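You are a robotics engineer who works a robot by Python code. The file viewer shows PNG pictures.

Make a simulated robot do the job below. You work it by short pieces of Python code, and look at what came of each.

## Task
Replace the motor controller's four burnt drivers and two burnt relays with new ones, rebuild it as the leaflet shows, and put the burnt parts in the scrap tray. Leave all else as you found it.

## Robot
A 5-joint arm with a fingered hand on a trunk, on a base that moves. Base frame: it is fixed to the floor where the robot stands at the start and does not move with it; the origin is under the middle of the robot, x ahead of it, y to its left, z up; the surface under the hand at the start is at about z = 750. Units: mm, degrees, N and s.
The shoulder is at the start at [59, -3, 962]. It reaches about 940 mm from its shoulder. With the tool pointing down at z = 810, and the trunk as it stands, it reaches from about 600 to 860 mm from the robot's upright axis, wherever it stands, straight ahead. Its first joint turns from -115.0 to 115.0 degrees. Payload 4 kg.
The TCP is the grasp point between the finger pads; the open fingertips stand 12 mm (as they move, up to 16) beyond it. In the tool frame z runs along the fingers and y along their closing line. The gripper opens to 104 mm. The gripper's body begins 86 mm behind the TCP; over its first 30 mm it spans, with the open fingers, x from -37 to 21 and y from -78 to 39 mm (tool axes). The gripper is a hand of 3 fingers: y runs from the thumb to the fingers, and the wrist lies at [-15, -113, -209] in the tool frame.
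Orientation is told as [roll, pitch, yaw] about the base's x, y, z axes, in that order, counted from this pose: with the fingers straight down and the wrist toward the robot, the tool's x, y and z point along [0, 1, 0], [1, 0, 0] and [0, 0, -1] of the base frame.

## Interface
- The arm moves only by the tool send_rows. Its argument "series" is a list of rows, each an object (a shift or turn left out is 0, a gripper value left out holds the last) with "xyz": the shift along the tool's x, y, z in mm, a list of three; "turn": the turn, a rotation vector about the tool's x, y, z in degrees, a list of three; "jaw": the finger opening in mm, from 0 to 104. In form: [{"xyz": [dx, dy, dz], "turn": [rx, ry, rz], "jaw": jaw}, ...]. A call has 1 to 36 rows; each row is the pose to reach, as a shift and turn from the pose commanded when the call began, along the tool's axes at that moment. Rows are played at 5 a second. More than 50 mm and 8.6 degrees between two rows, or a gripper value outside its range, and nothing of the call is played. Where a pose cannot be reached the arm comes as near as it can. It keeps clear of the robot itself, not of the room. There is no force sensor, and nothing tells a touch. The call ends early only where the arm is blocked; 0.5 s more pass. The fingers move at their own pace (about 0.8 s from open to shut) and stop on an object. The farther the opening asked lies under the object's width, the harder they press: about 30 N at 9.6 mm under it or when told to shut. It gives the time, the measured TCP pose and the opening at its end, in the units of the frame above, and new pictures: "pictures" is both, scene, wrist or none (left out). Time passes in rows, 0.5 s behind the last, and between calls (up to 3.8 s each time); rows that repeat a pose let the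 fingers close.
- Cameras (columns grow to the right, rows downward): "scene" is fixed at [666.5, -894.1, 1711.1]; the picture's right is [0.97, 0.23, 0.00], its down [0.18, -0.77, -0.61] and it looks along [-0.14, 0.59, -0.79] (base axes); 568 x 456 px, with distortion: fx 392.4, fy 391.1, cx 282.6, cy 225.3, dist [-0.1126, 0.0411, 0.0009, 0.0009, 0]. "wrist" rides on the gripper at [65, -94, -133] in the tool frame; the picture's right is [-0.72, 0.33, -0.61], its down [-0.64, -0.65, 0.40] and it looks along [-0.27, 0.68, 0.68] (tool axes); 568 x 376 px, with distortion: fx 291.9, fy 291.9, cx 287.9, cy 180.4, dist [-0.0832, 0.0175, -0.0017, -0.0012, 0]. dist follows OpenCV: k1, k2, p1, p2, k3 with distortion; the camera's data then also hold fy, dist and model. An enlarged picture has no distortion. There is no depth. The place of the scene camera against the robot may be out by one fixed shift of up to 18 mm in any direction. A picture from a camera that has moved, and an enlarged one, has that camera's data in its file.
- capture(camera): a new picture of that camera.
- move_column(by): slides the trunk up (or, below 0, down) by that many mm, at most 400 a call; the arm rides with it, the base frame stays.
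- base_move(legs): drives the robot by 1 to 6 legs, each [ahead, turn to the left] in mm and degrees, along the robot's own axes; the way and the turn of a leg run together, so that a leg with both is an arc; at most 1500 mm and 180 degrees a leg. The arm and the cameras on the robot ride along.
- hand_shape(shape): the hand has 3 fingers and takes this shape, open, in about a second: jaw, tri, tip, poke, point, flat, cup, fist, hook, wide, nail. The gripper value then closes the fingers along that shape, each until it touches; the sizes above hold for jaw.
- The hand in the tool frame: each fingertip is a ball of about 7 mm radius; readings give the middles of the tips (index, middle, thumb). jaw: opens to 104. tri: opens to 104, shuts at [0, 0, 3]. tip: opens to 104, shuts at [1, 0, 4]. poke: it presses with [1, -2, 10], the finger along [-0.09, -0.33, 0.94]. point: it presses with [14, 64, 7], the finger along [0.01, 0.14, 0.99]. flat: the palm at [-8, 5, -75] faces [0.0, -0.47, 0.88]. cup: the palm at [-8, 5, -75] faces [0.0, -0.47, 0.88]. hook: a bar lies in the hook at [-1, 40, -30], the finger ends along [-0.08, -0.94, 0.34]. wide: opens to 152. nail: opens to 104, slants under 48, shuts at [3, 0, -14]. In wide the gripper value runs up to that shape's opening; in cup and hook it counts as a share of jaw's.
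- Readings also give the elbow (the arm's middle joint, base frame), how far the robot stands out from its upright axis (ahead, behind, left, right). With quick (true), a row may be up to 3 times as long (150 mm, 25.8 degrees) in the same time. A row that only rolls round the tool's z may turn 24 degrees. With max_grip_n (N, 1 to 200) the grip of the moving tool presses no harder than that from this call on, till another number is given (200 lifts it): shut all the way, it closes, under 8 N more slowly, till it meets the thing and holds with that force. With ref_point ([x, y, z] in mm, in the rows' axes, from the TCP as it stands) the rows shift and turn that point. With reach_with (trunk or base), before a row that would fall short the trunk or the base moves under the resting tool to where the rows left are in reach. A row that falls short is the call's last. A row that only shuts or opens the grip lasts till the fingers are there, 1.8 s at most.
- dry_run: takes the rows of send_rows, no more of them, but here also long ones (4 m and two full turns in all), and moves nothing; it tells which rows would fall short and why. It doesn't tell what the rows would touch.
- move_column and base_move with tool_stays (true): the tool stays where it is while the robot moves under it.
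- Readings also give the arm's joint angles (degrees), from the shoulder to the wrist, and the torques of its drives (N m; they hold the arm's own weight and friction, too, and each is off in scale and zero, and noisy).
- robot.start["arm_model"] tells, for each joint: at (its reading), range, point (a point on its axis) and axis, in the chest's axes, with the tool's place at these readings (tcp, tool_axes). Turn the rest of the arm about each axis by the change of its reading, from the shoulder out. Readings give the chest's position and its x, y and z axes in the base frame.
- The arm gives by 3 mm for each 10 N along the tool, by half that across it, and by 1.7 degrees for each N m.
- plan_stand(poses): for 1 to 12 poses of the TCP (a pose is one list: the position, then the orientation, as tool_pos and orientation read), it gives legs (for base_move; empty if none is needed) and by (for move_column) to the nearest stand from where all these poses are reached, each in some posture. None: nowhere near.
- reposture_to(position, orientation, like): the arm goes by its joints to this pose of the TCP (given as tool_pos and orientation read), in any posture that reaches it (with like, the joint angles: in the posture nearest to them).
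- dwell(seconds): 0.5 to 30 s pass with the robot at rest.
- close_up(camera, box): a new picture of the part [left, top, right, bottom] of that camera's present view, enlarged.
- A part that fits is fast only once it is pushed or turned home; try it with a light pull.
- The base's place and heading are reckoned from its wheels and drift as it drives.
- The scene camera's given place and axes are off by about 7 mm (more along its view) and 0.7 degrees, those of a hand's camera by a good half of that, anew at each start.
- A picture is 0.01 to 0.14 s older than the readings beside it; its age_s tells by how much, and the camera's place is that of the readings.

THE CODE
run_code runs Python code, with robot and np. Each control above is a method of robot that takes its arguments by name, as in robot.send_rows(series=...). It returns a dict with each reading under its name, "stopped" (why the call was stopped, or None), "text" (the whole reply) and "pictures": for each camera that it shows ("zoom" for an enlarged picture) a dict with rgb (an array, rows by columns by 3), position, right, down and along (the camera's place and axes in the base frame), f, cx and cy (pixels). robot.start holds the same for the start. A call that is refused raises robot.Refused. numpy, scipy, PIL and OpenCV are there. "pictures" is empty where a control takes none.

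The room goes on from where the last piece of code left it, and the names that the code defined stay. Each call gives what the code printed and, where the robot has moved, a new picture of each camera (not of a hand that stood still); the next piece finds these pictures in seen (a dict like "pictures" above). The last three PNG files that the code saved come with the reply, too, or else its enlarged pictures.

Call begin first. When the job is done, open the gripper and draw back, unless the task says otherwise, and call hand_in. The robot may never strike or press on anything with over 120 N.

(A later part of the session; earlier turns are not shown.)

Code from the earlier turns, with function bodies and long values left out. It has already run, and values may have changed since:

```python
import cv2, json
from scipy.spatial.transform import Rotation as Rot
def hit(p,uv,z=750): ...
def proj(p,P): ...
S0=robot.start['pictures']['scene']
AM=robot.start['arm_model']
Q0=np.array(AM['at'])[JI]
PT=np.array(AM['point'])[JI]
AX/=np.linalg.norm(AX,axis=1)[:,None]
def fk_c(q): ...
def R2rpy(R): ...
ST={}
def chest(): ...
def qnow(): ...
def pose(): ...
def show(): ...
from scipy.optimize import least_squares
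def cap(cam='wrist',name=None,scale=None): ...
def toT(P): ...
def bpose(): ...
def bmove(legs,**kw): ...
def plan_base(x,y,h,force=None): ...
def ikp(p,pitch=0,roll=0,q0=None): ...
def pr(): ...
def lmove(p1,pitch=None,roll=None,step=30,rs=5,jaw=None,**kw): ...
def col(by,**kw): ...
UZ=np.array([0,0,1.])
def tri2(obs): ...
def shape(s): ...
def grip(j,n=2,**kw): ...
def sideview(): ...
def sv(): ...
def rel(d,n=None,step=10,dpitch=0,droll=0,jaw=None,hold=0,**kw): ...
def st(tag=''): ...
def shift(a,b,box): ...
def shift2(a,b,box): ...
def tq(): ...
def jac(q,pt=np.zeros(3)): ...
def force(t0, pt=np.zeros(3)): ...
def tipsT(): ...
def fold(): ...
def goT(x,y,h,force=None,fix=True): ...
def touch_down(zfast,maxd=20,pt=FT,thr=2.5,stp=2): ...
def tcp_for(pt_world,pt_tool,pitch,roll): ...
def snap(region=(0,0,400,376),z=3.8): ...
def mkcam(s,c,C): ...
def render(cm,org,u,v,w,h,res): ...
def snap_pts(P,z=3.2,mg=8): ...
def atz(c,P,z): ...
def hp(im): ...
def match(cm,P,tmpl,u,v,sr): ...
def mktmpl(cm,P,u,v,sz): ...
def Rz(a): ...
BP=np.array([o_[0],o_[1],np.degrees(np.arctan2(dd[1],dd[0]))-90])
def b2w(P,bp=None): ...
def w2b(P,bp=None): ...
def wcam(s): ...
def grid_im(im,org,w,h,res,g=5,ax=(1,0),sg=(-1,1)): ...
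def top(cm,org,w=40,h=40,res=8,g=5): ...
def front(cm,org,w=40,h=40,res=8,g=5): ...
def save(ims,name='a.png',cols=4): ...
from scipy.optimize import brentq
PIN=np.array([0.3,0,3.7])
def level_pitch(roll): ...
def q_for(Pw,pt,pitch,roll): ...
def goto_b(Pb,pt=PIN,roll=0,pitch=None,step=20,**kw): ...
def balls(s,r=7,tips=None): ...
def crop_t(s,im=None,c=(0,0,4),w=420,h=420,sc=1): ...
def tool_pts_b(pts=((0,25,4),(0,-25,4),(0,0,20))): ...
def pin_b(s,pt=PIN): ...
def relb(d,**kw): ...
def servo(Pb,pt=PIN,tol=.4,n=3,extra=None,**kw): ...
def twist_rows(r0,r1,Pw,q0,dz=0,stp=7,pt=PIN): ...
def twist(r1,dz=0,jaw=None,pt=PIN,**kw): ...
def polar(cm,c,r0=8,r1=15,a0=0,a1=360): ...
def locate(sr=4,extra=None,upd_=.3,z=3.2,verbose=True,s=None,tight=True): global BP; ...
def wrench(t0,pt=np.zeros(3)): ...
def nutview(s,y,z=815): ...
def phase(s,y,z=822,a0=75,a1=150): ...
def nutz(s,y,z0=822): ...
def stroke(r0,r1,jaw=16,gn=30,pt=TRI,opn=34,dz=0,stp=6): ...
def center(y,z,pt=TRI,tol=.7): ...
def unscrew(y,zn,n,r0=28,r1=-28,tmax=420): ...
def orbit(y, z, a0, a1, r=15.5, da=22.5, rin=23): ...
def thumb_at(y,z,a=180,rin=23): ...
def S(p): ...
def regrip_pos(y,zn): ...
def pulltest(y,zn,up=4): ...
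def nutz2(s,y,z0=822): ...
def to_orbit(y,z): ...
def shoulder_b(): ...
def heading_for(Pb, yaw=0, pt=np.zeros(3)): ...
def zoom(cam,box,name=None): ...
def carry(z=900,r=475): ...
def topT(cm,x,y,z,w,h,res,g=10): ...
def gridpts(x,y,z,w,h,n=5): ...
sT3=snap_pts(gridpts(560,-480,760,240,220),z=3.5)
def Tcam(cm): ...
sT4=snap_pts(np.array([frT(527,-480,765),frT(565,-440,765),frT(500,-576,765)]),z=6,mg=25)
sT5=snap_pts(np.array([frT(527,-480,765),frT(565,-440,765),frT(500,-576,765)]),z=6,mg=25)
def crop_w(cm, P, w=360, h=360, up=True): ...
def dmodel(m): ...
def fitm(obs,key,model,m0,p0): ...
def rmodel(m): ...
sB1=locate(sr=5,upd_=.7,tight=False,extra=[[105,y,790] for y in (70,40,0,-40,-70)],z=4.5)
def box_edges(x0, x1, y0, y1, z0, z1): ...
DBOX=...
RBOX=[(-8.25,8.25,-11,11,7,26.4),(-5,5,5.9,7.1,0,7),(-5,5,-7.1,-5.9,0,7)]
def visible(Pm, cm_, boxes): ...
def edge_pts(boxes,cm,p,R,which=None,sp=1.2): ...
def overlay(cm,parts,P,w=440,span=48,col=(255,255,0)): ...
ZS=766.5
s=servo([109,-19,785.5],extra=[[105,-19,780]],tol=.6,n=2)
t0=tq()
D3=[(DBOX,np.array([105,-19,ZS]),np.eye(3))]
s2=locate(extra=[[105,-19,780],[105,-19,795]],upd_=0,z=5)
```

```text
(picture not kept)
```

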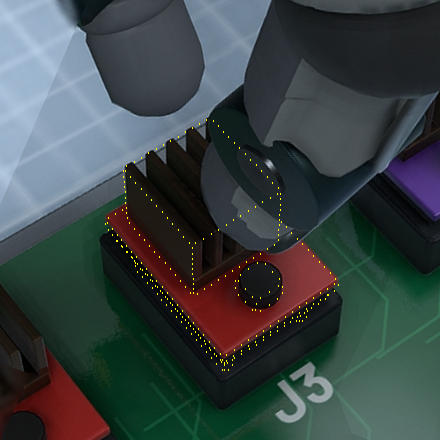

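```python
grip(27,2)
goto_b([109,-19,795],pitch=5,step=10);s=servo([109,-19,795],extra=[[105,-19,780]],tol=.8,n=2)
relb([0,0,-11],step=4);s=servo([109,-19,784.2],extra=[[105,-19,780]],tol=.6,n=2);t0=tq()
grip(1,8,max_grip_n=30);print(ST['gripper_width'],ST['fingertips'],force(t0),ST['tool_pos'][2])
s2=locate(extra=[[105,-19,780]],upd_=0,z=5);print([np.round(s2['tool'][0]+s2['tool'][1]@np.array(t),1).tolist() for t in ST['fingertips']])
for k in range(3):
    rel([0,0,4]);print(k,ST['tool_pos'][2],ST['gripper_width'],ST['fingertips'][0],ST['fingertips'][2],force(t0))
s3=locate(extra=[[105,-19,780],[105,-19,795]],upd_=0,z=5)
save([overlay(q_['cb'],D3,np.array([105,-19,785.]),span=60)[0] for q_ in (s2,s3)])
```

```text
servo 1 err [-0.58, -0.03, 0.95] rpy [0.07, 4.62, -1.49]
servo 1 err [0.17, -0.22, 0.66] rpy [0.03, 4.71, -1.48]
13.1 [[-0.1, 12.0, 3.4], [-8.0, -3.2, -49.5], [0.4, -15.4, 2.8]] [-2.3  0.1 -1.3] 788.9
loc n=10/10 med 0.45 tool_b [110.02, -19.17, 788.81] rpy [0.09, 4.58, -1.48] BP_T [309.9 495.3] 2.19
[[121.7, -19.6, 784.5], [110.6, -27.3, 838.4], [94.5, -18.4, 787.3]]
0 789.8 13.2 [1.4, 12.0, 4.4] [0.4, -15.4, 2.8] [-0.9  0.3  5.1]
1 792.9 11.0 [0.3, 11.1, 4.5] [1.4, -15.1, 2.7] [-0.2  0.3  9.1]
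2 799.8 9.1 [0.3, 11.1, 4.5] [-0.1, -14.2, 2.6] [ 0.8 -0.4 -1. ]
loc n=11/11 med 0.41 tool_b [109.33, -19.31, 800.95] rpy [0.1, 4.7, -1.47] BP_T [309.9 495.3] 2.19
at 906 s; pictures: scene, wrist, t.png, a.png
```

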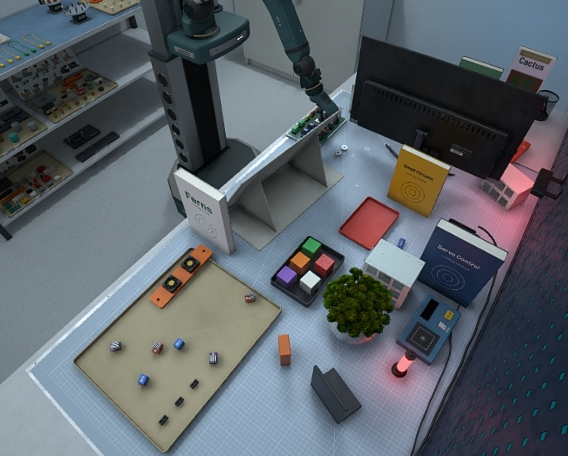

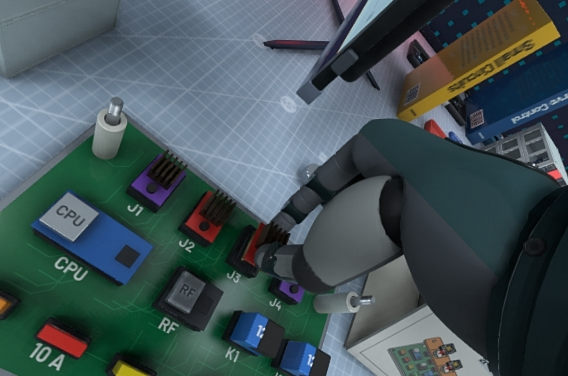

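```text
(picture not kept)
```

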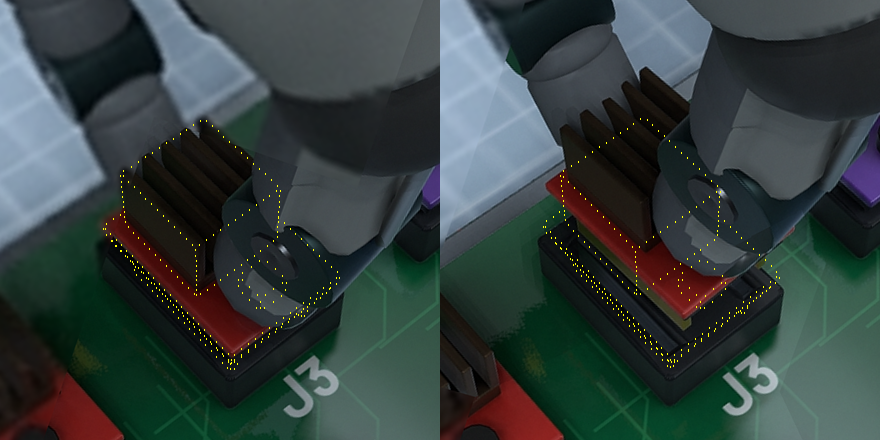

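```python
rel([0,0,20],step=6,max_grip_n=10);print(ST['gripper_width'])
lmove(b2w([20,-40,900]),10,0)
s=locate(extra=[[105,-19,774]]+tool_pts_b(),z=5);save([top(s['cb'],[105,-19,773.5],40,44,12),crop_t(s)],'b.png')
PALL=np.array(AM['point'])
def arm_pts(q,c=None):
    c,C=chest() if c is None else c;out=[]
    for idx,nj in ((1,1),(2,2),(3,2),(4,3),(5,3),(6,4)):
        p=PALL[idx].copy()
        for i in range(nj-1,-1,-1):
            p=PT[i]+Rot.from_rotvec(AX[i]*np.radians(q[i]-Q0[i])).as_matrix()@(p-PT[i])
        out.append(c+C@p)
    return np.array(out)
# leaflet top corners and scrap tray, from the scene camera, in board axes
zst=zoom('scene',[285,95,355,145],'a.png')
print([np.round(toT(hit(S0,uv,z)),0).tolist() for uv in ((340,109),(229,199)) for z in (1020,1035,1050)])
```

```text
10.4
loc n=19/19 med 0.27 tool_b [19.32, -40.46, 899.94] rpy [-0.0, 9.85, -4.19] BP_T [310.1 495.5] 2.22
[[532.0, 309.0, 1020.0], [541.0, 290.0, 1035.0], [550.0, 271.0, 1050.0], [501.0, -149.0, 1020.0], [511.0, -158.0, 1035.0], [521.0, -167.0, 1050.0]]
at 909 s; pictures: scene, wrist, t.png, b.png, a.png
```

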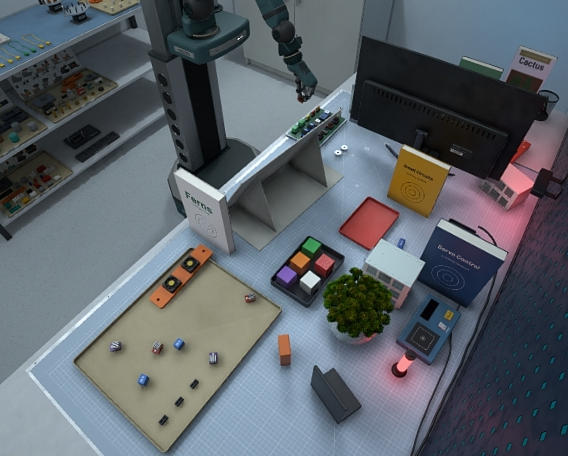

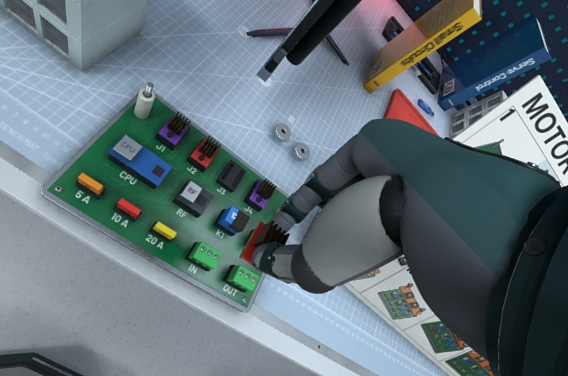

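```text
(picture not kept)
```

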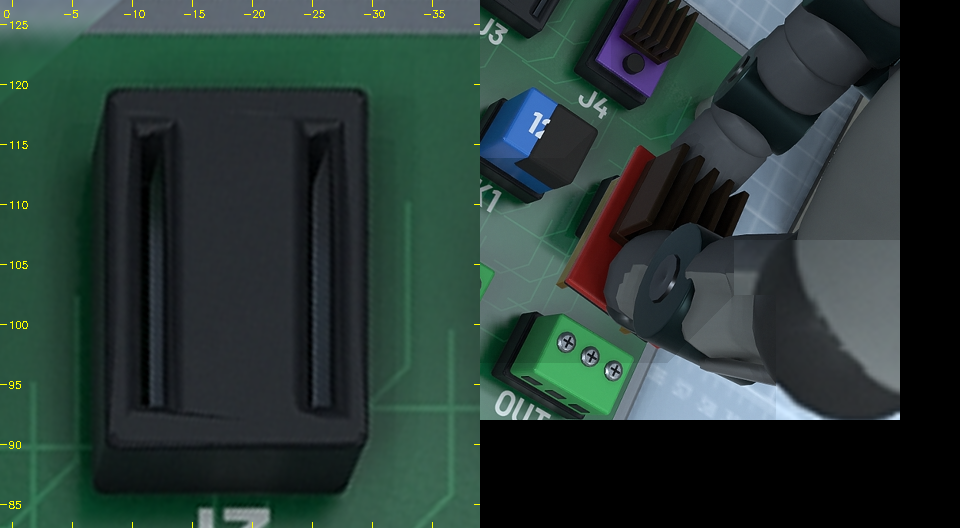

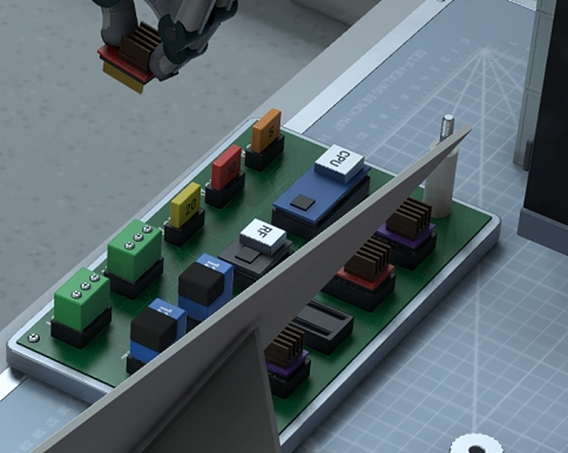

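```python
def seg_d(a,b,c,d,n=30):
    A=a+(b-a)*np.linspace(0,1,n)[:,None];B=c+(d-c)*np.linspace(0,1,n)[:,None];return np.linalg.norm(A[:,None]-B[None],axis=2).min()
LEAF_B=[np.array([232,-160,1025.]),np.array([172,-620,1025.])]
def leaf_clear(q,c=None):
    P=arm_pts(q,c);p,R=fk_c(q);cc,C=chest() if c is None else c;P=np.vstack([P,cc+C@p]);L=[b2w(x) for x in LEAF_B]
    return min(seg_d(P[i],P[i+1],*L) for i in range(len(P)-1))
ST_save=dict(ST)
for fw in (230,270,310):
  for dz in (0,60):
    for pt_ in (15,30):
        c,C=chest();ST=dict(ST_save);c,C=chest();ST['chest position']=list(c+C@np.array([fw,0,dz]))
        q,ok=ikp(b2w([425,-320,790]),pt_,0);print(fw,dz,pt_,ok,q,'clear %.0f'%leaf_clear(q));ST=ST_save
print(w2b([*bpose()[:2],0]))
```

```text
230 0 15 True [22.6 76.1 42.1 39.8  0. ] clear 73
230 0 30 False [22.7 90.2 12.3 70.5  0. ] clear 48
230 60 15 True [22.6 85.1 34.3 38.6  0. ] clear 76
230 60 30 False [22.7 94.8 12.3 65.9  0. ] clear 64
270 0 15 True [23.9 67.3 60.2 30.5  0. ] clear 95
270 0 30 False [23.9 90.6 12.3 70.1  0. ] clear 53
270 60 15 True [23.9 75.  55.5 27.5  0. ] clear 101
270 60 30 False [23.9 95.4 12.3 65.3  0. ] clear 70
310 0 15 True [25.3 61.1 73.3 23.6  0. ] clear 109
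310 0 30 True [25.3 72.  49.4 51.6  0. ] clear 118
310 60 15 True [25.3 68.7 69.4 20.   0. ] clear 116
310 60 30 True [25.3 80.  43.7 49.3  0. ] clear 126
[-530.6  -17.     0. ]
at 909 s; pictures: none, as the robot has not moved
```

```python
lmove(b2w([0,-120,1000]),12,0,step=35);lmove(b2w([0,-200,1110]),15,0,step=35)
bmove([[280,0]]);show()
lmove(b2w([400,-320,1090]),15,0,step=35);lmove(b2w([400,-320,950]),15,0,step=30);print(leaf_clear(qnow()))
sS=snap_pts(np.array([b2w([434+a,-294+b,755]) for a in (-70,0,70) for b in (-90,0,90)]),z=2.5)
def bcam(s_):
    cm=wcam(s_);return mkcam(s_,w2b(cm['position']),Rz(BP[2]).T@np.stack([cm['right'],cm['down'],cm['along']],1))
save([top(bcam(sS),[440,-280,755],320,260,2.5,20)])
```

```text
t 913.2 pos [669.1, 39.1, 1109.0] ori [0.0, 15.2, -43.4] w 10.1 q [ 20.6  11.3 100.4  46.5   0. ] base [236.0, 395.6, -22.9] chest z 1111.6 stopped None
169.65040996794673
at 916 s; pictures: scene, wrist, t.png, a.png
```

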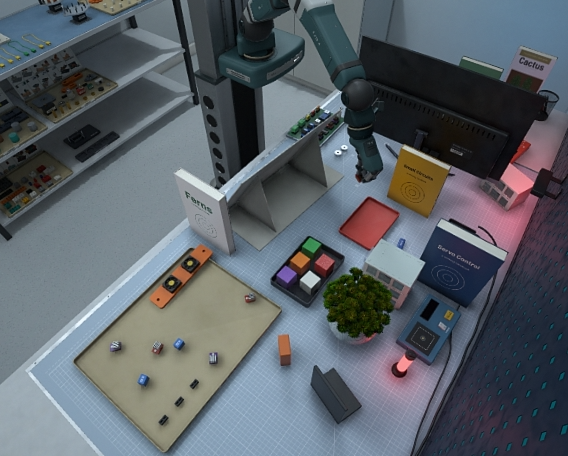

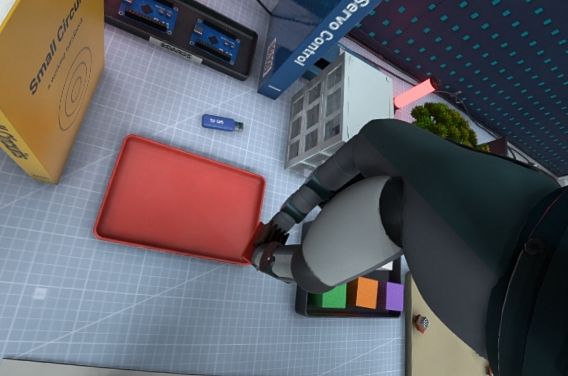

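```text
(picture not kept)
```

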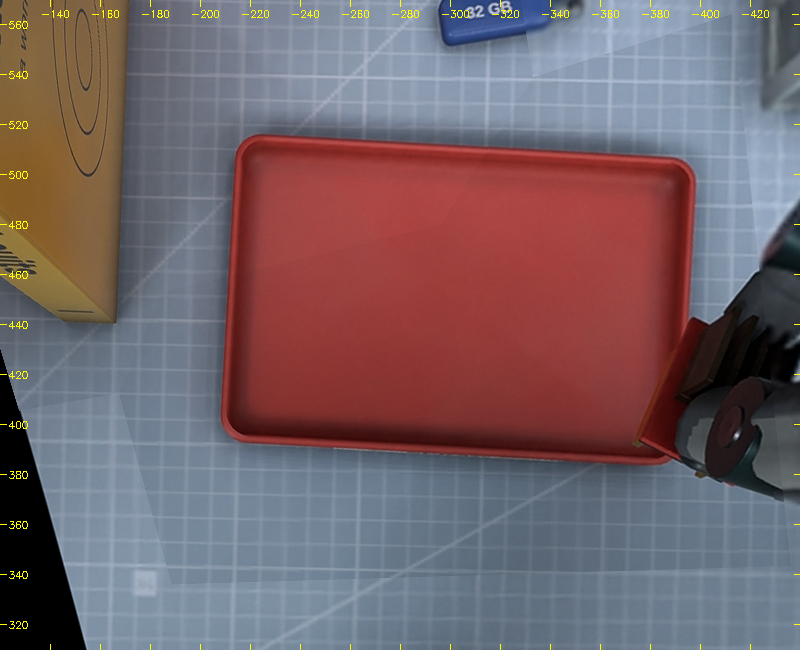

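```python
def scrap_drop(x,y,zrel=781,pitch=10,opn=26):
    q,ok=ikp(b2w([x,y,zrel]),pitch,0);assert ok and leaf_clear(q)>75,(q,leaf_clear(q))
    lmove(b2w([x,y,830]),pitch,0,step=30);lmove(b2w([x,y,zrel]),pitch,0,step=12)
    grip(opn,3);lmove(b2w([x-10,y,860]),pitch,0,step=20)
    w=cap();lmove(b2w([400,-320,950]),15,0,step=35);lmove(b2w([400,-320,1090]),15,0,step=40);lmove(b2w([280,-200,1110]),15,0,step=40)
    return w
w=scrap_drop(462,-358)
bmove([[-280,0]]);lmove(b2w([0,-120,1000]),12,0,step=40);lmove(b2w([20,-40,880]),10,0,step=35)
s=locate(sr=15,upd_=1,tight=False);save([w['rgb']])
```

```text
loc n=18/18 med 0.36 tool_b [22.93, -42.52, 880.3] rpy [0.06, 10.29, -4.35] BP_T [306.7 498.1] 2.32
at 931 s; pictures: scene, wrist, t.png, a.png
```

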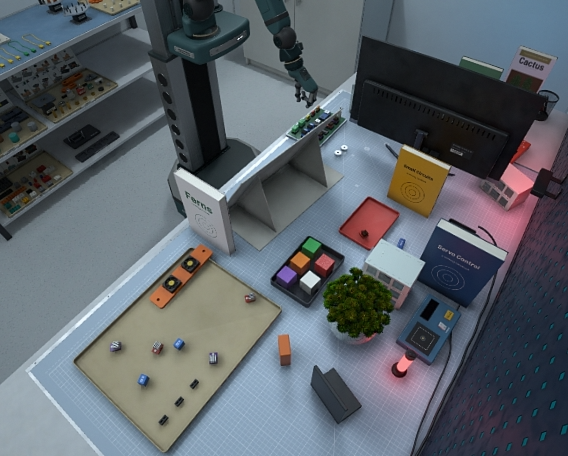

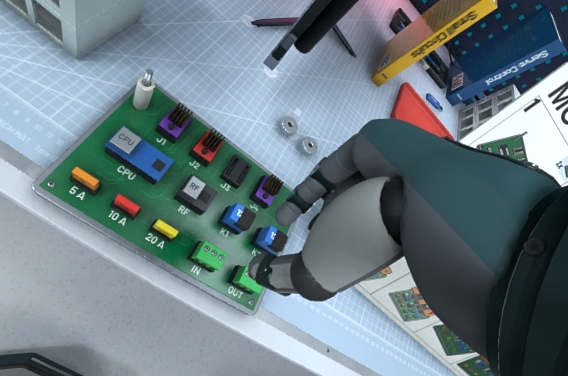

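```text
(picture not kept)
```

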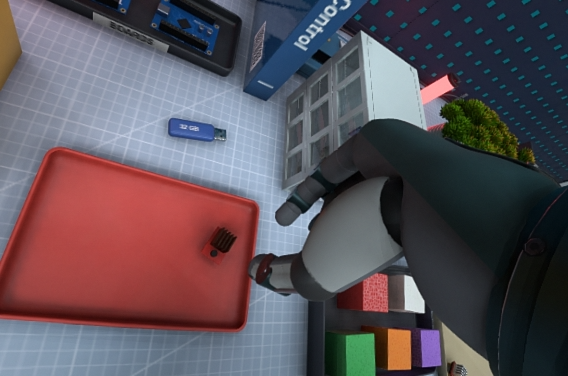

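```python
def extract(y,x=109.3,z=784.2,pitch=5,opn=27,jaw=1,pt=PIN,boxes=None,seat=None):
    ex=[[x,y,780]]
    goto_b([x-20,y,835],pt,pitch=pitch,step=30,jaw=opn);goto_b([x,y,z+13],pt,pitch=pitch,step=15)
    s=locate(extra=ex,verbose=False);e=np.array([x,y,z+13])-pin_b(s,pt);assert np.linalg.norm(e)<5,e
    relb(e-UZ*13,step=5,hold=1);s=servo([x,y,z],pt,extra=ex,tol=.7,n=1);t0=tq()
    grip(jaw,8,max_grip_n=30);print('grip',ST['gripper_width'],ST['fingertips'][0],ST['fingertips'][2],force(t0))
    for k in range(4):
        rel([0,0,4]);F=force(t0);print(k,ST['tool_pos'][2],ST['gripper_width'],F)
        if k>=2 and F[2]<3:break
    s3=locate(extra=ex+[[x,y,800]],upd_=0,z=4,verbose=False)
    save([overlay(s3['cb'],[(boxes or DBOX,np.array(seat or [105,y,ZS]),np.eye(3))],np.array([x-3,y,788.]),span=64)[0]])
extract(19.2)
```

```text
servo 0 err [-0.41, -0.07, -0.36] rpy [-0.04, 4.77, 2.37]
grip 10.2 [0.7, 12.0, 3.1] [-0.3, -12.8, 1.5] [-0.  -0.5 -1.1]
0 788.2 10.1 [-2.  -0.1  8.6]
1 794.8 10.2 [-1.4 -1.7  0.8]
2 799.7 10.2 [ 0.5 -0.2 -1.1]
at 940 s; pictures: scene, wrist, t.png, a.png
```

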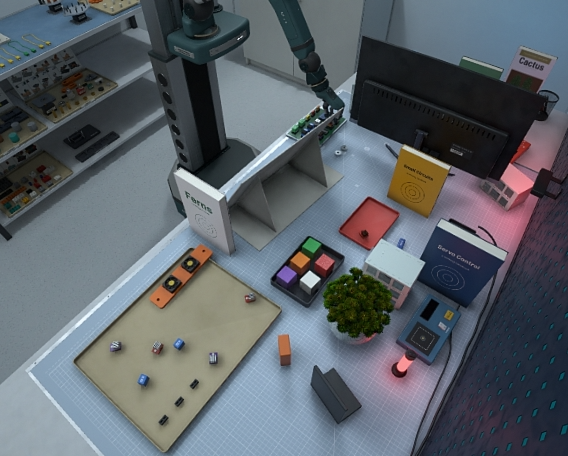

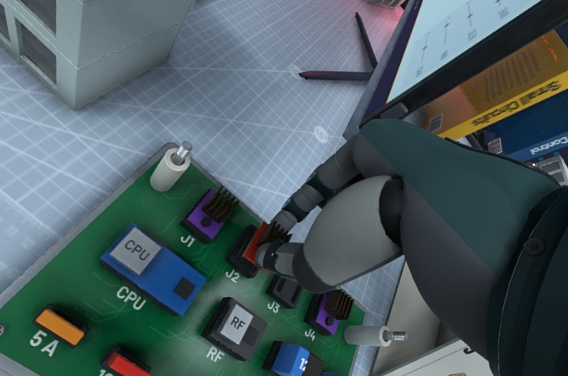

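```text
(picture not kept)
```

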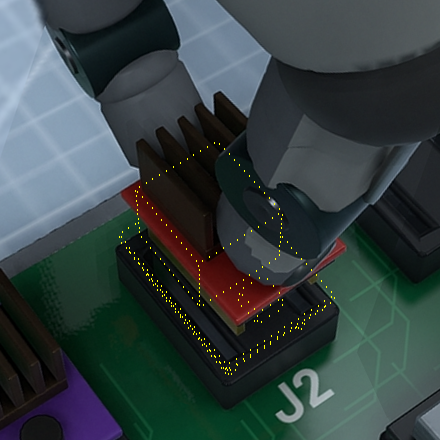

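```python
def scrap_trip(x,y,zrel=781):
    rel([0,0,22],step=8,max_grip_n=10);lmove(b2w([40,min(w2b(pose()[0])[1],20),880]),10,0,step=35);lmove(b2w([0,-120,1000]),12,0,step=40);lmove(b2w([0,-200,1110]),15,0,step=40)
    print('carry w',ST['gripper_width']);assert ST['gripper_width']>5
    bmove([[280,0]]);lmove(b2w([400,-320,1090]),15,0,step=40);lmove(b2w([400,-320,950]),15,0,step=35)
    w=scrap_drop(x,y,zrel)
    bmove([[-280,0]]);lmove(b2w([0,-120,1000]),12,0,step=40);lmove(b2w([20,-40,880]),10,0,step=35)
    s=locate(sr=15,upd_=1,tight=False);save([w['rgb']],'b.png');return s
s=scrap_trip(465,-322)
extract(57.2)
```

```text
carry w 12.7
loc n=18/18 med 0.41 tool_b [20.56, -36.58, 879.84] rpy [0.25, 10.27, -4.12] BP_T [307.9 496.2] 2.60
servo 0 err [-0.87, -0.42, 0.27] rpy [-0.06, 4.85, 6.21]
grip 10.9 [-0.4, 11.4, 3.7] [0.1, -15.9, 3.1] [-1.5 -0.8 -1.6]
0 788.6 8.9 [-2.7  1.2  4.2]
1 790.7 7.9 [-4.3 -1.2  8.9]
2 798.0 7.9 [ 0.2  1.2 -1.6]
at 976 s; pictures: scene, wrist, b.png, t.png, a.png
```

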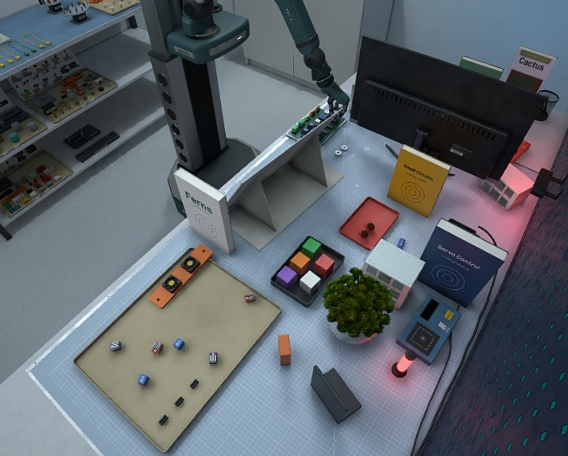

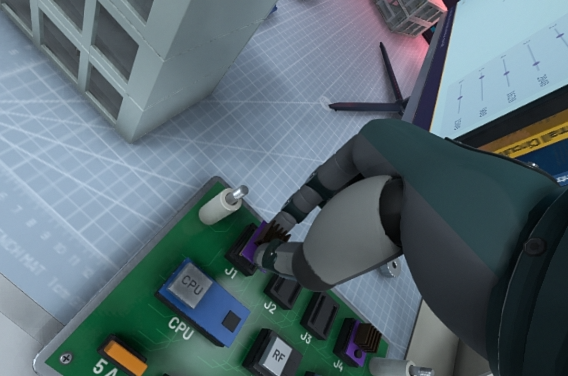

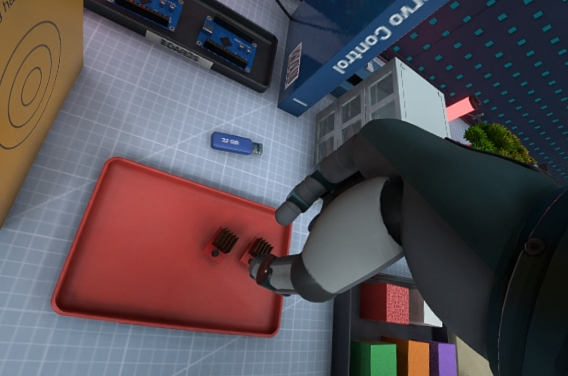

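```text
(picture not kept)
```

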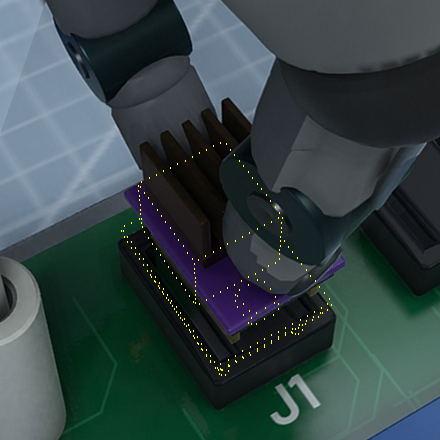

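```python
s=scrap_trip(466,-287)
extract(-56.8)
```

```text
carry w 9.2
loc n=19/19 med 0.28 tool_b [17.68, -37.11, 879.17] rpy [0.04, 9.97, -3.85] BP_T [309.9 494.1] 2.72
servo 0 err [0.76, 0.29, -1.18] rpy [0.23, 4.71, -5.56]
grip 9.4 [0.6, 6.9, 1.8] [1.3, -14.6, 3.5] [-2.4 -1.4  1.4]
0 787.5 9.0 [-2.4 -0.6  7.9]
1 794.3 9.0 [-0.2 -1.9 -1.2]
2 799.5 9.0 [-1.  -0.4  0.9]
at 1010 s; pictures: scene, wrist, b.png, t.png, a.png
```

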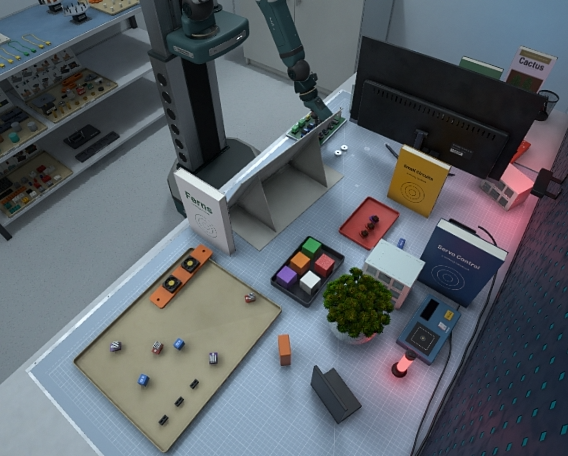

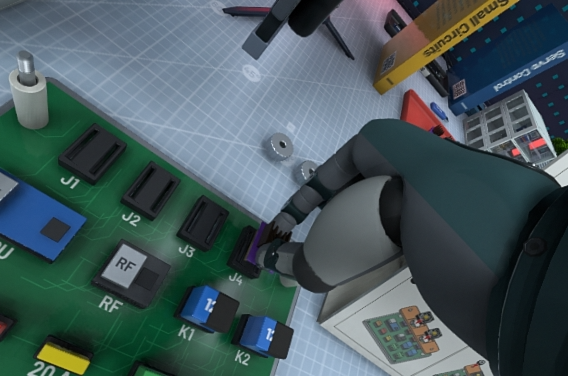

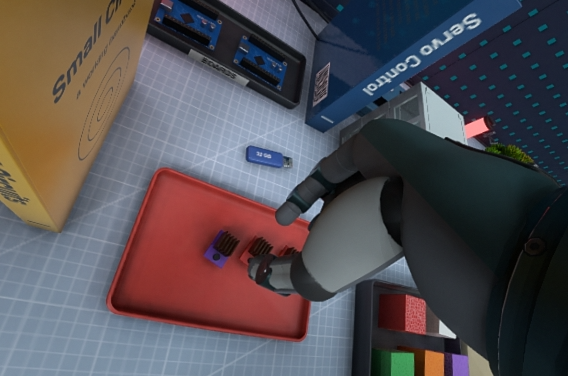

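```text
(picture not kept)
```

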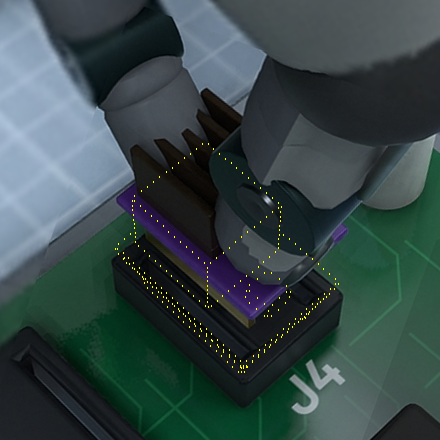

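```python
s=scrap_trip(419,-345,784)
lmove(b2w([30,-95,840]),5,0);s=locate(extra=[[60,-41,785],[60,-81,785]],z=4.5)
save([overlay(s['cb'],[(RBOX,np.array([60,y,766.5]),np.eye(3))],np.array([60,y,780.]))[0] for y in (-41.7,-81.6)])
```

```text
carry w 12.2
loc n=19/19 med 0.42 tool_b [15.71, -40.3, 880.28] rpy [0.04, 10.09, -4.25] BP_T [311.1 493.7] 3.02
loc n=17/17 med 0.31 tool_b [30.37, -95.5, 841.23] rpy [-0.08, 5.06, -10.06] BP_T [311.4 493.8] 3.00
at 1036 s; pictures: scene, wrist, b.png, t.png, a.png
```

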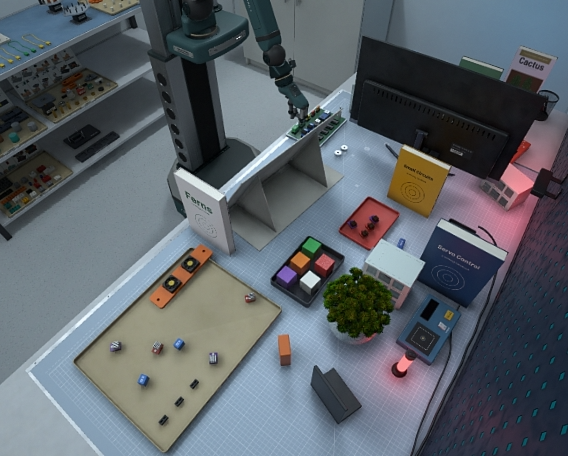

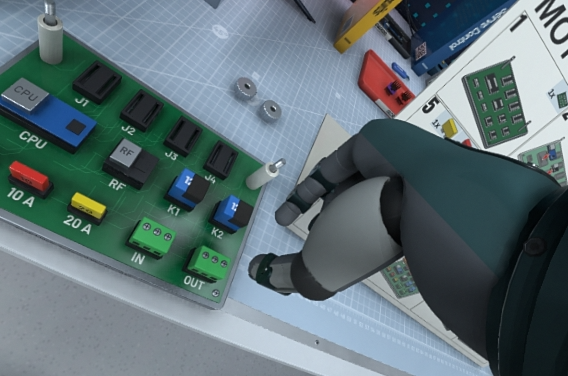

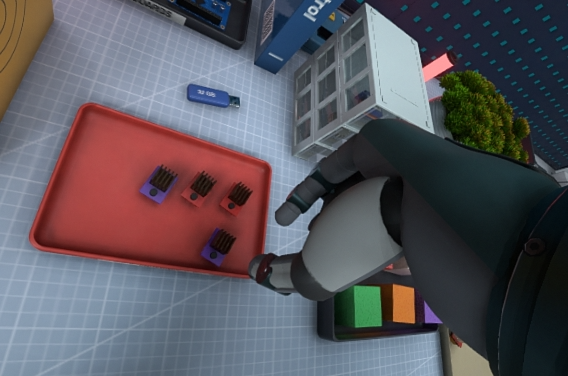

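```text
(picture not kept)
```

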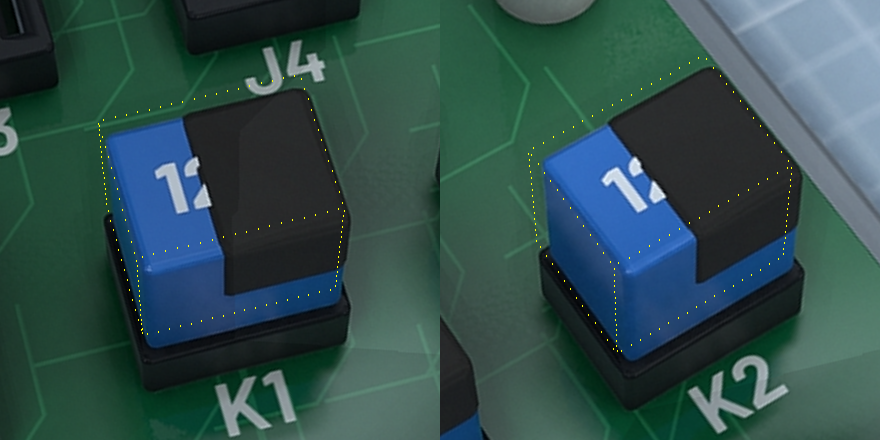

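```python
def extract2(y,roll,x=58.5,z=783.5,opn=25,jaw=2,pt=PIN):
    ex=[[x,y,785]]
    goto_b([x-10,y,835],pt,roll=roll,step=30,jaw=opn);goto_b([x,y,z+20],pt,roll=roll,step=15)
    s=locate(extra=ex,verbose=False);e=np.array([x,y,z+20])-pin_b(s,pt);assert np.linalg.norm(e)<5,e
    t0=tq();relb(e-UZ*20,step=5,hold=1);print(force(t0));s=servo([x,y,z],pt,extra=ex,tol=.7,n=1);t0=tq()
    grip(jaw,8,max_grip_n=30);print('grip',ST['gripper_width'],ST['fingertips'][0],ST['fingertips'][2],force(t0))
    for k in range(5):
        rel([0,0,4]);F=force(t0);print(k,ST['tool_pos'][2],ST['gripper_width'],F)
        if k>=2 and F[2]<3:break
    s3=locate(extra=ex+[[x,y,800]],upd_=0,z=4,verbose=False)
    save([overlay(s3['cb'],[(RBOX,np.array([x,y,ZS]),np.eye(3))],np.array([x,y,788.]),span=64)[0]]);return s3
s3=extract2(-41.8,-4)
```

```text
[-1.6  1.   2.9]
servo 0 err [0.05, 0.15, -0.47] rpy [-2.42, -0.19, -0.6]
grip 9.4 [-0.4, 11.6, 4.0] [-0.2, -12.9, 3.0] [-0.2 -1.2 -0. ]
0 787.5 9.5 [-0.2 -0.5  6.5]
1 794.5 9.5 [ 0.1 -0.6 -1.3]
2 799.1 9.5 [ 1.1 -0.3 -2.4]
at 1044 s; pictures: scene, wrist, t.png, a.png
```

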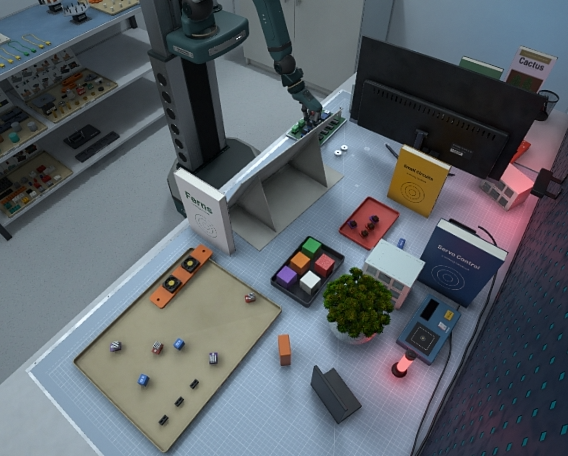

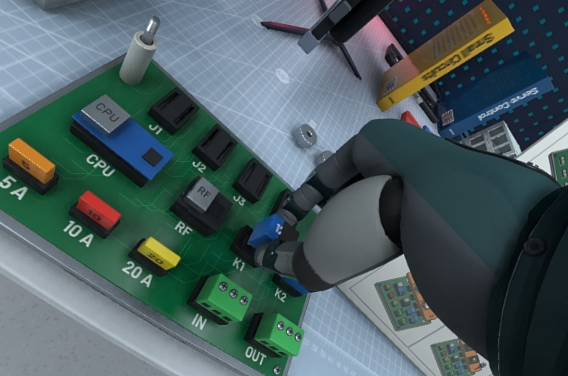

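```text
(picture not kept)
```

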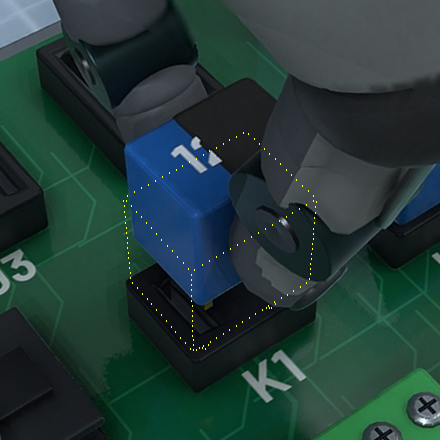

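```python
s=scrap_trip(422,-310,783)
s3=extract2(-81.8,-10)
```

```text
carry w 10.8
loc n=18/18 med 0.44 tool_b [19.23, -39.15, 881.3] rpy [0.18, 10.25, -4.29] BP_T [310.3 493.1] 3.23
[ 0.  -0.9 -0.3]
servo 0 err [1.04, -0.23, 0.84] rpy [-6.11, -0.09, 0.42]
grip 8.1 [0.7, 12.4, 4.4] [-0.6, -13.8, 2.6] [ 1.1  0.8 -0.6]
0 788.2 7.6 [-0.2  1.7  6.5]
1 795.4 7.6 [ 0.4  0.6 -0.5]
2 798.6 7.6 [ 1.8 -0.1 -2.7]
at 1077 s; pictures: scene, wrist, b.png, t.png, a.png
```

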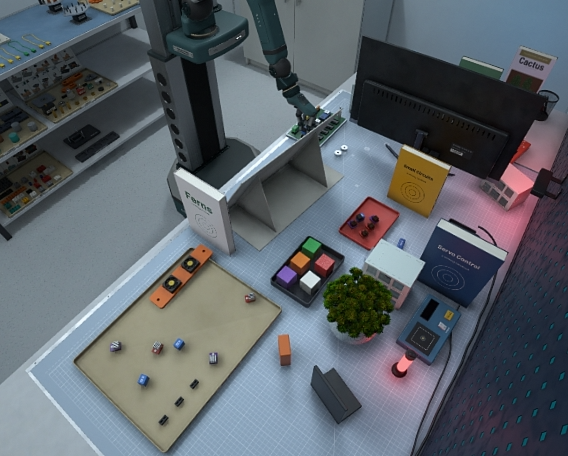

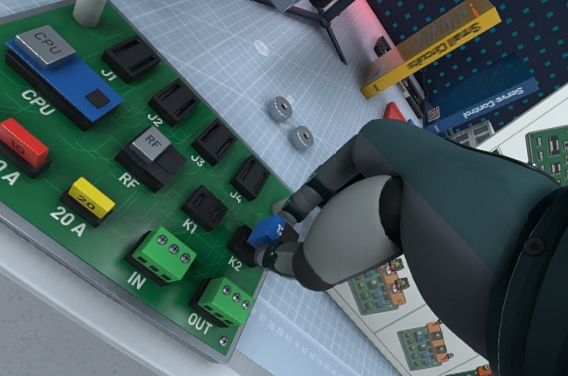

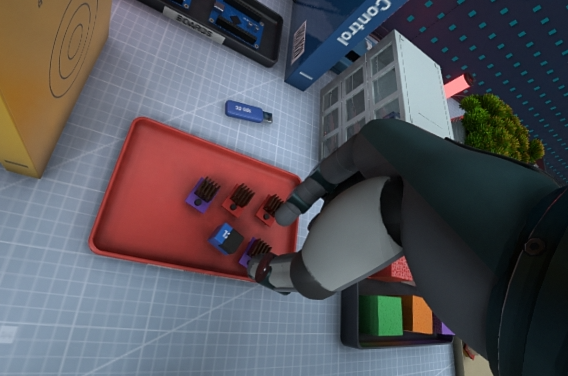

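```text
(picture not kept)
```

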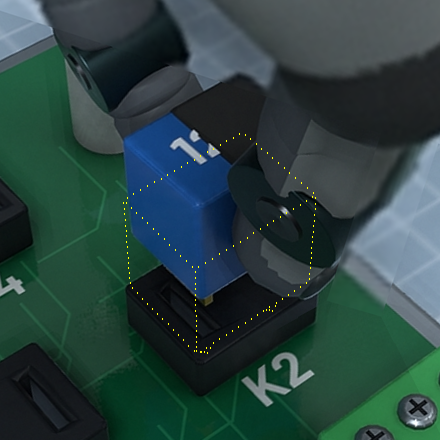

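```python
s=scrap_trip(424,-277,783)
SK=dict(J1=(105,57),J2=(105,19),J3=(105,-19),J4=(105,-57),K1=(58.5,-41.8),K2=(58.5,-81.8))
ex=[[x,y,773.5] for x,y in SK.values()]
lmove(b2w([40,-100,850]),5,0);sa=locate(extra=ex,z=5)
lmove(b2w([100,-90,860]),28,0);sb=locate(extra=ex,z=5)
print(sa['cb']['position'], sb['cb']['position'])
save([top(q_['cb'],[*SK[k],773.5],28,34,8.5) for q_ in (sa,sb) for k in SK],cols=6)
```

```text
carry w 10.1
loc n=18/18 med 0.37 tool_b [22.07, -38.65, 880.42] rpy [0.08, 10.16, -4.15] BP_T [308.6 490.6] 3.33
loc n=16/16 med 0.25 tool_b [37.42, -98.99, 849.89] rpy [-0.05, 5.18, -10.46] BP_T [308.6 490.9] 3.30
loc n=11/11 med 0.37 tool_b [99.37, -91.26, 860.77] rpy [0.02, 27.97, -8.87] BP_T [309.  491.3] 3.32
[-34.9 -17.2 998.9] [  88.5  -21.6 1031.5]
at 1106 s; pictures: scene, wrist, b.png, t.png, a.png
```

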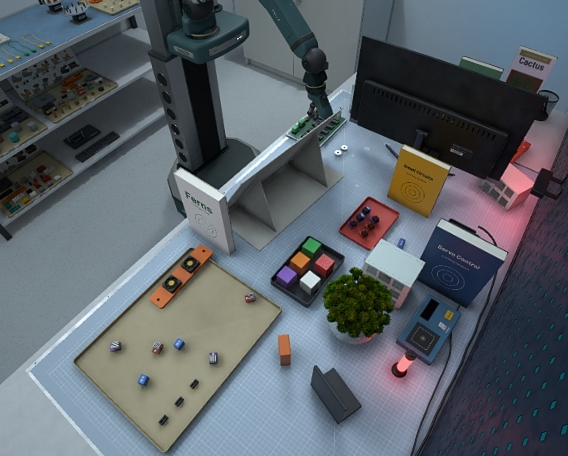

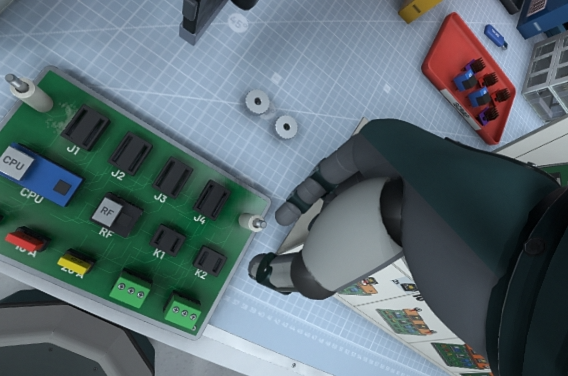

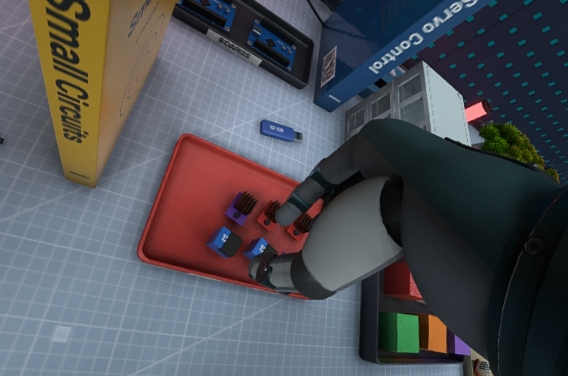

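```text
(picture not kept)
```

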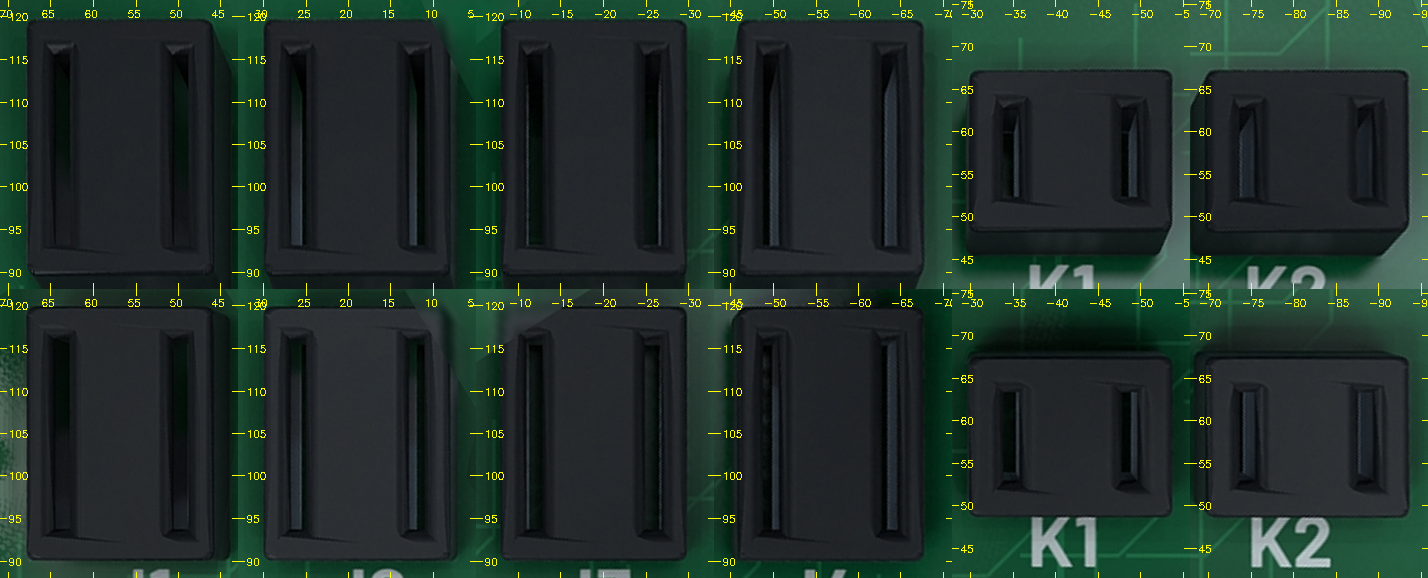

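```python
SK=dict(J1=(104.85,57.0),J2=(104.85,19.1),J3=(104.85,-18.8),J4=(104.85,-56.8),K1=(58.15,-41.8),K2=(58.15,-81.7));ZS=766.2
def level_pitch(roll):
    if abs(roll)<90: return brentq(lambda a:fk_c(np.array([0,30,100,13+a,roll]))[1][2,1],-60,60)
    return brentq(lambda a:fk_c(np.array([0,30,100,13+a,roll]))[1][2,1],40,130)
for rl in (170,160,150,-170,-160):
    a=level_pitch(rl);R=fk_c(np.array([0,30,100,13+a,rl]))[1];print(rl,a,R2rpy(R))
ST_save=dict(ST);c,C=chest()
for cz in (1000,1050,1100,1150):
  ST=dict(ST_save);ST['chest position']=[c[0],c[1],cz];out=[]
  for r_ in (450,500,550,580,610):
    q,ok=ikp(c*[1,1,0]+C@np.array([r_,0,0])+UZ*772,level_pitch(170),170,np.array([0,60,70,90,170.]));out.append((r_,bool(ok),np.round(q[1:4]).tolist()))
  print(cz,out)
ST=ST_save
```

```text
170 74.43215910900194 [  -6.1    0.  -172. ]
160 75.7375125722722 [ -12.4    0.  -164.1]
150 78.03956423387936 [ -19.2   -0.  -156.5]
-170 74.42999014831624 [  6.   0. 172.]
-160 75.73308693861074 [ 12.3  -0.  164.2]
1000 [(450, True, [41.0, 100.0, 77.0]), (500, True, [47.0, 87.0, 83.0]), (550, True, [55.0, 73.0, 90.0]), (580, True, [60.0, 62.0, 96.0]), (610, True, [67.0, 48.0, 102.0])]
1050 [(450, True, [47.0, 99.0, 72.0]), (500, True, [53.0, 86.0, 78.0]), (550, True, [60.0, 71.0, 86.0]), (580, True, [65.0, 61.0, 92.0]), (610, True, [72.0, 47.0, 99.0])]
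1100 [(450, True, [54.0, 97.0, 67.0]), (500, True, [59.0, 84.0, 74.0]), (550, True, [66.0, 69.0, 83.0]), (580, True, [71.0, 58.0, 89.0]), (610, True, [78.0, 43.0, 97.0])]
1150 [(450, True, [61.0, 93.0, 63.0]), (500, True, [66.0, 80.0, 71.0]), (550, True, [73.0, 65.0, 80.0]), (580, True, [78.0, 53.0, 87.0]), (610, True, [86.0, 35.0, 96.0])]
at 1106 s; pictures: none, as the robot has not moved
```

```python
from scipy.ndimage import map_coordinates
DEDGE=(0,1);REDGE=(0,)
def hand_mask_pts(cm,tool,P):
    # True where the line of sight to P passes through the thumb (capsules in the tool frame)
    p,R,tips=tool;th=np.array(tips[2]);caps=[(th,th+np.array([0,-7,-16]),9.5),(th+np.array([0,-7,-16]),np.array([0,-27,-50.]),11.5),(np.array([0,-27,-50.]),np.array([0,-20,-80.]),17)]
    c=R.T@(cm['position']-p);Q=(P-p)@R;d=Q-c;L=np.linalg.norm(d,axis=1);d=d/L[:,None];hid=np.zeros(len(P),bool)
    for a,b,r in caps:
        for t in np.linspace(0,1,6):
            m=a+(b-a)*t-c;al=d@m;hid|=(np.linalg.norm(m-al[:,None]*d,axis=1)<r)&(al<L+r)
    return hid
def fit_edges(views,boxes,which,p,R,dof=6,ranges=(2.5,1.5,.8,.5,.4),fixz=False,sig=(3,10)):
    # views: list of (cam, tool or None, offset); pose in the cams' frame
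    p0,R0_=np.array(p,float),R.copy();x=np.zeros(6);piv=np.array([0,0,14.])
    def ps(x):
        dR=Rot.from_rotvec(np.radians(x[3:])).as_matrix();Rn=dR@R0_;return p0+R0_@piv-Rn@piv+x[:3],Rn
    sg=np.array([sig[0]]*3+[sig[1]]*3,float)
    if dof==4: sg[3:5]=.01
    if fixz: sg[2]=fixz
    for rg in ranges:
        p,R=ps(x);data=[]
        for cm,tool in views:
            E=edge_pts(boxes,cm,p,R,which,sp=.8);P=E[:,:3]@R.T+p
            if tool is not None: k=~hand_mask_pts(cm,tool,P);E=E[k];P=P[k]
            uv=proj(cm,P);t=proj(cm,P+.1*E[:,3:6]@R.T)-uv;t/=np.linalg.norm(t,axis=1)[:,None]+1e-9;n=np.stack([-t[:,1],t[:,0]],1)
            sc=cm['f']/np.linalg.norm(p-cm['position']);o=np.arange(-rg*sc-2,rg*sc+2.01,.5)
            u0,v0=np.maximum(uv.min(0).astype(int)-60,0);u1,v1=uv.max(0).astype(int)+60;im=np.sqrt(cv2.GaussianBlur(cm['rgb'][v0:v1,u0:u1].astype('f4'),(0,0),.7)+4)
            prof=0
            for s_ in (-2,0,2):
                Q=uv[:,None]+o[None,:,None]*n[:,None]+s_*t[:,None]-[u0,v0]
                prof=prof+np.stack([map_coordinates(im[...,c],[Q[...,1],Q[...,0]],order=1,mode='nearest') for c in range(3)],-1)/3
            d=prof[:,4:]-prof[:,:-4];ch=d-d.mean(-1,keepdims=True);g=np.sqrt(3*(ch**2).sum(-1)+.5*(d**2).sum(-1));oo=o[2:-2]
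            j=(g*np.exp(-.5*(oo/(rg*sc))**2)).argmax(1);gm=g[np.arange(len(g)),j];k=(gm>.7)&(j>0)&(j<len(oo)-1)
            data.append((cm,E[k,:3],(uv+oo[j][:,None]*n)[k],n[k],np.minimum(gm[k]/2.5,1)**.5,sc))
        def f(x):
            p,R=ps(x);return np.concatenate([((proj(cm,M@R.T+p)-tg)*n).sum(1)/sc*w/max(.12,rg/5) for cm,M,tg,n,w,sc in data]+[x/sg])
        def loss(zz):
            rho=np.stack([np.log1p(zz),1/(1+zz),-1/(1+zz)**2]);rho[0,-6:]=zz[-6:];rho[1,-6:]=1;rho[2,-6:]=0;return rho
        so=least_squares(f,x,loss=loss);x=so.x
    r=so.fun[:-6];p,R=ps(x);return p,R,(len(r),round(float((abs(r)<1.5).mean()),2))
def eul(R): return np.round(Rot.from_matrix(R).as_euler('xyz',degrees=True),2)
ims=[]
for s_ in (sT3,sT4,sT5):
    cm=Tcam(wcam(s_))
    for bx,wh,p,a in ((DBOX,DEDGE,[528,-479,754.5],101),(RBOX,REDGE,[564,-441,754.5],2)):
        p,R,q_=fit_edges([(cm,None)],bx,wh,p,Rz(a),dof=6,fixz=.3);print(np.round(p,2),eul(R),q_);ims.append(overlay(cm,[(bx,p,R)],p+UZ*12,w=300)[0])
save(ims[0::2]+ims[1::2],cols=3)
```

```text
[ 525.7 -482.2  754.9] [  5.3   7.5 105.1] (251, 0.76)
[ 567.1 -439.8  752.6] [0.2 0.3 6.2] (213, 0.96)
[ 527.9 -479.6  753.9] [  2.   -0.6 103.9] (288, 0.86)
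[ 570.1 -439.3  753.1] [-0.6 -2.4  4.9] (213, 0.96)
[ 528.2 -479.9  753.9] [  2.3  -0.6 105.5] (222, 0.82)
[ 565.6 -440.2  753.6] [ 0.4 -1.1  6.1] (169, 0.92)
at 1106 s; pictures: a.png
```

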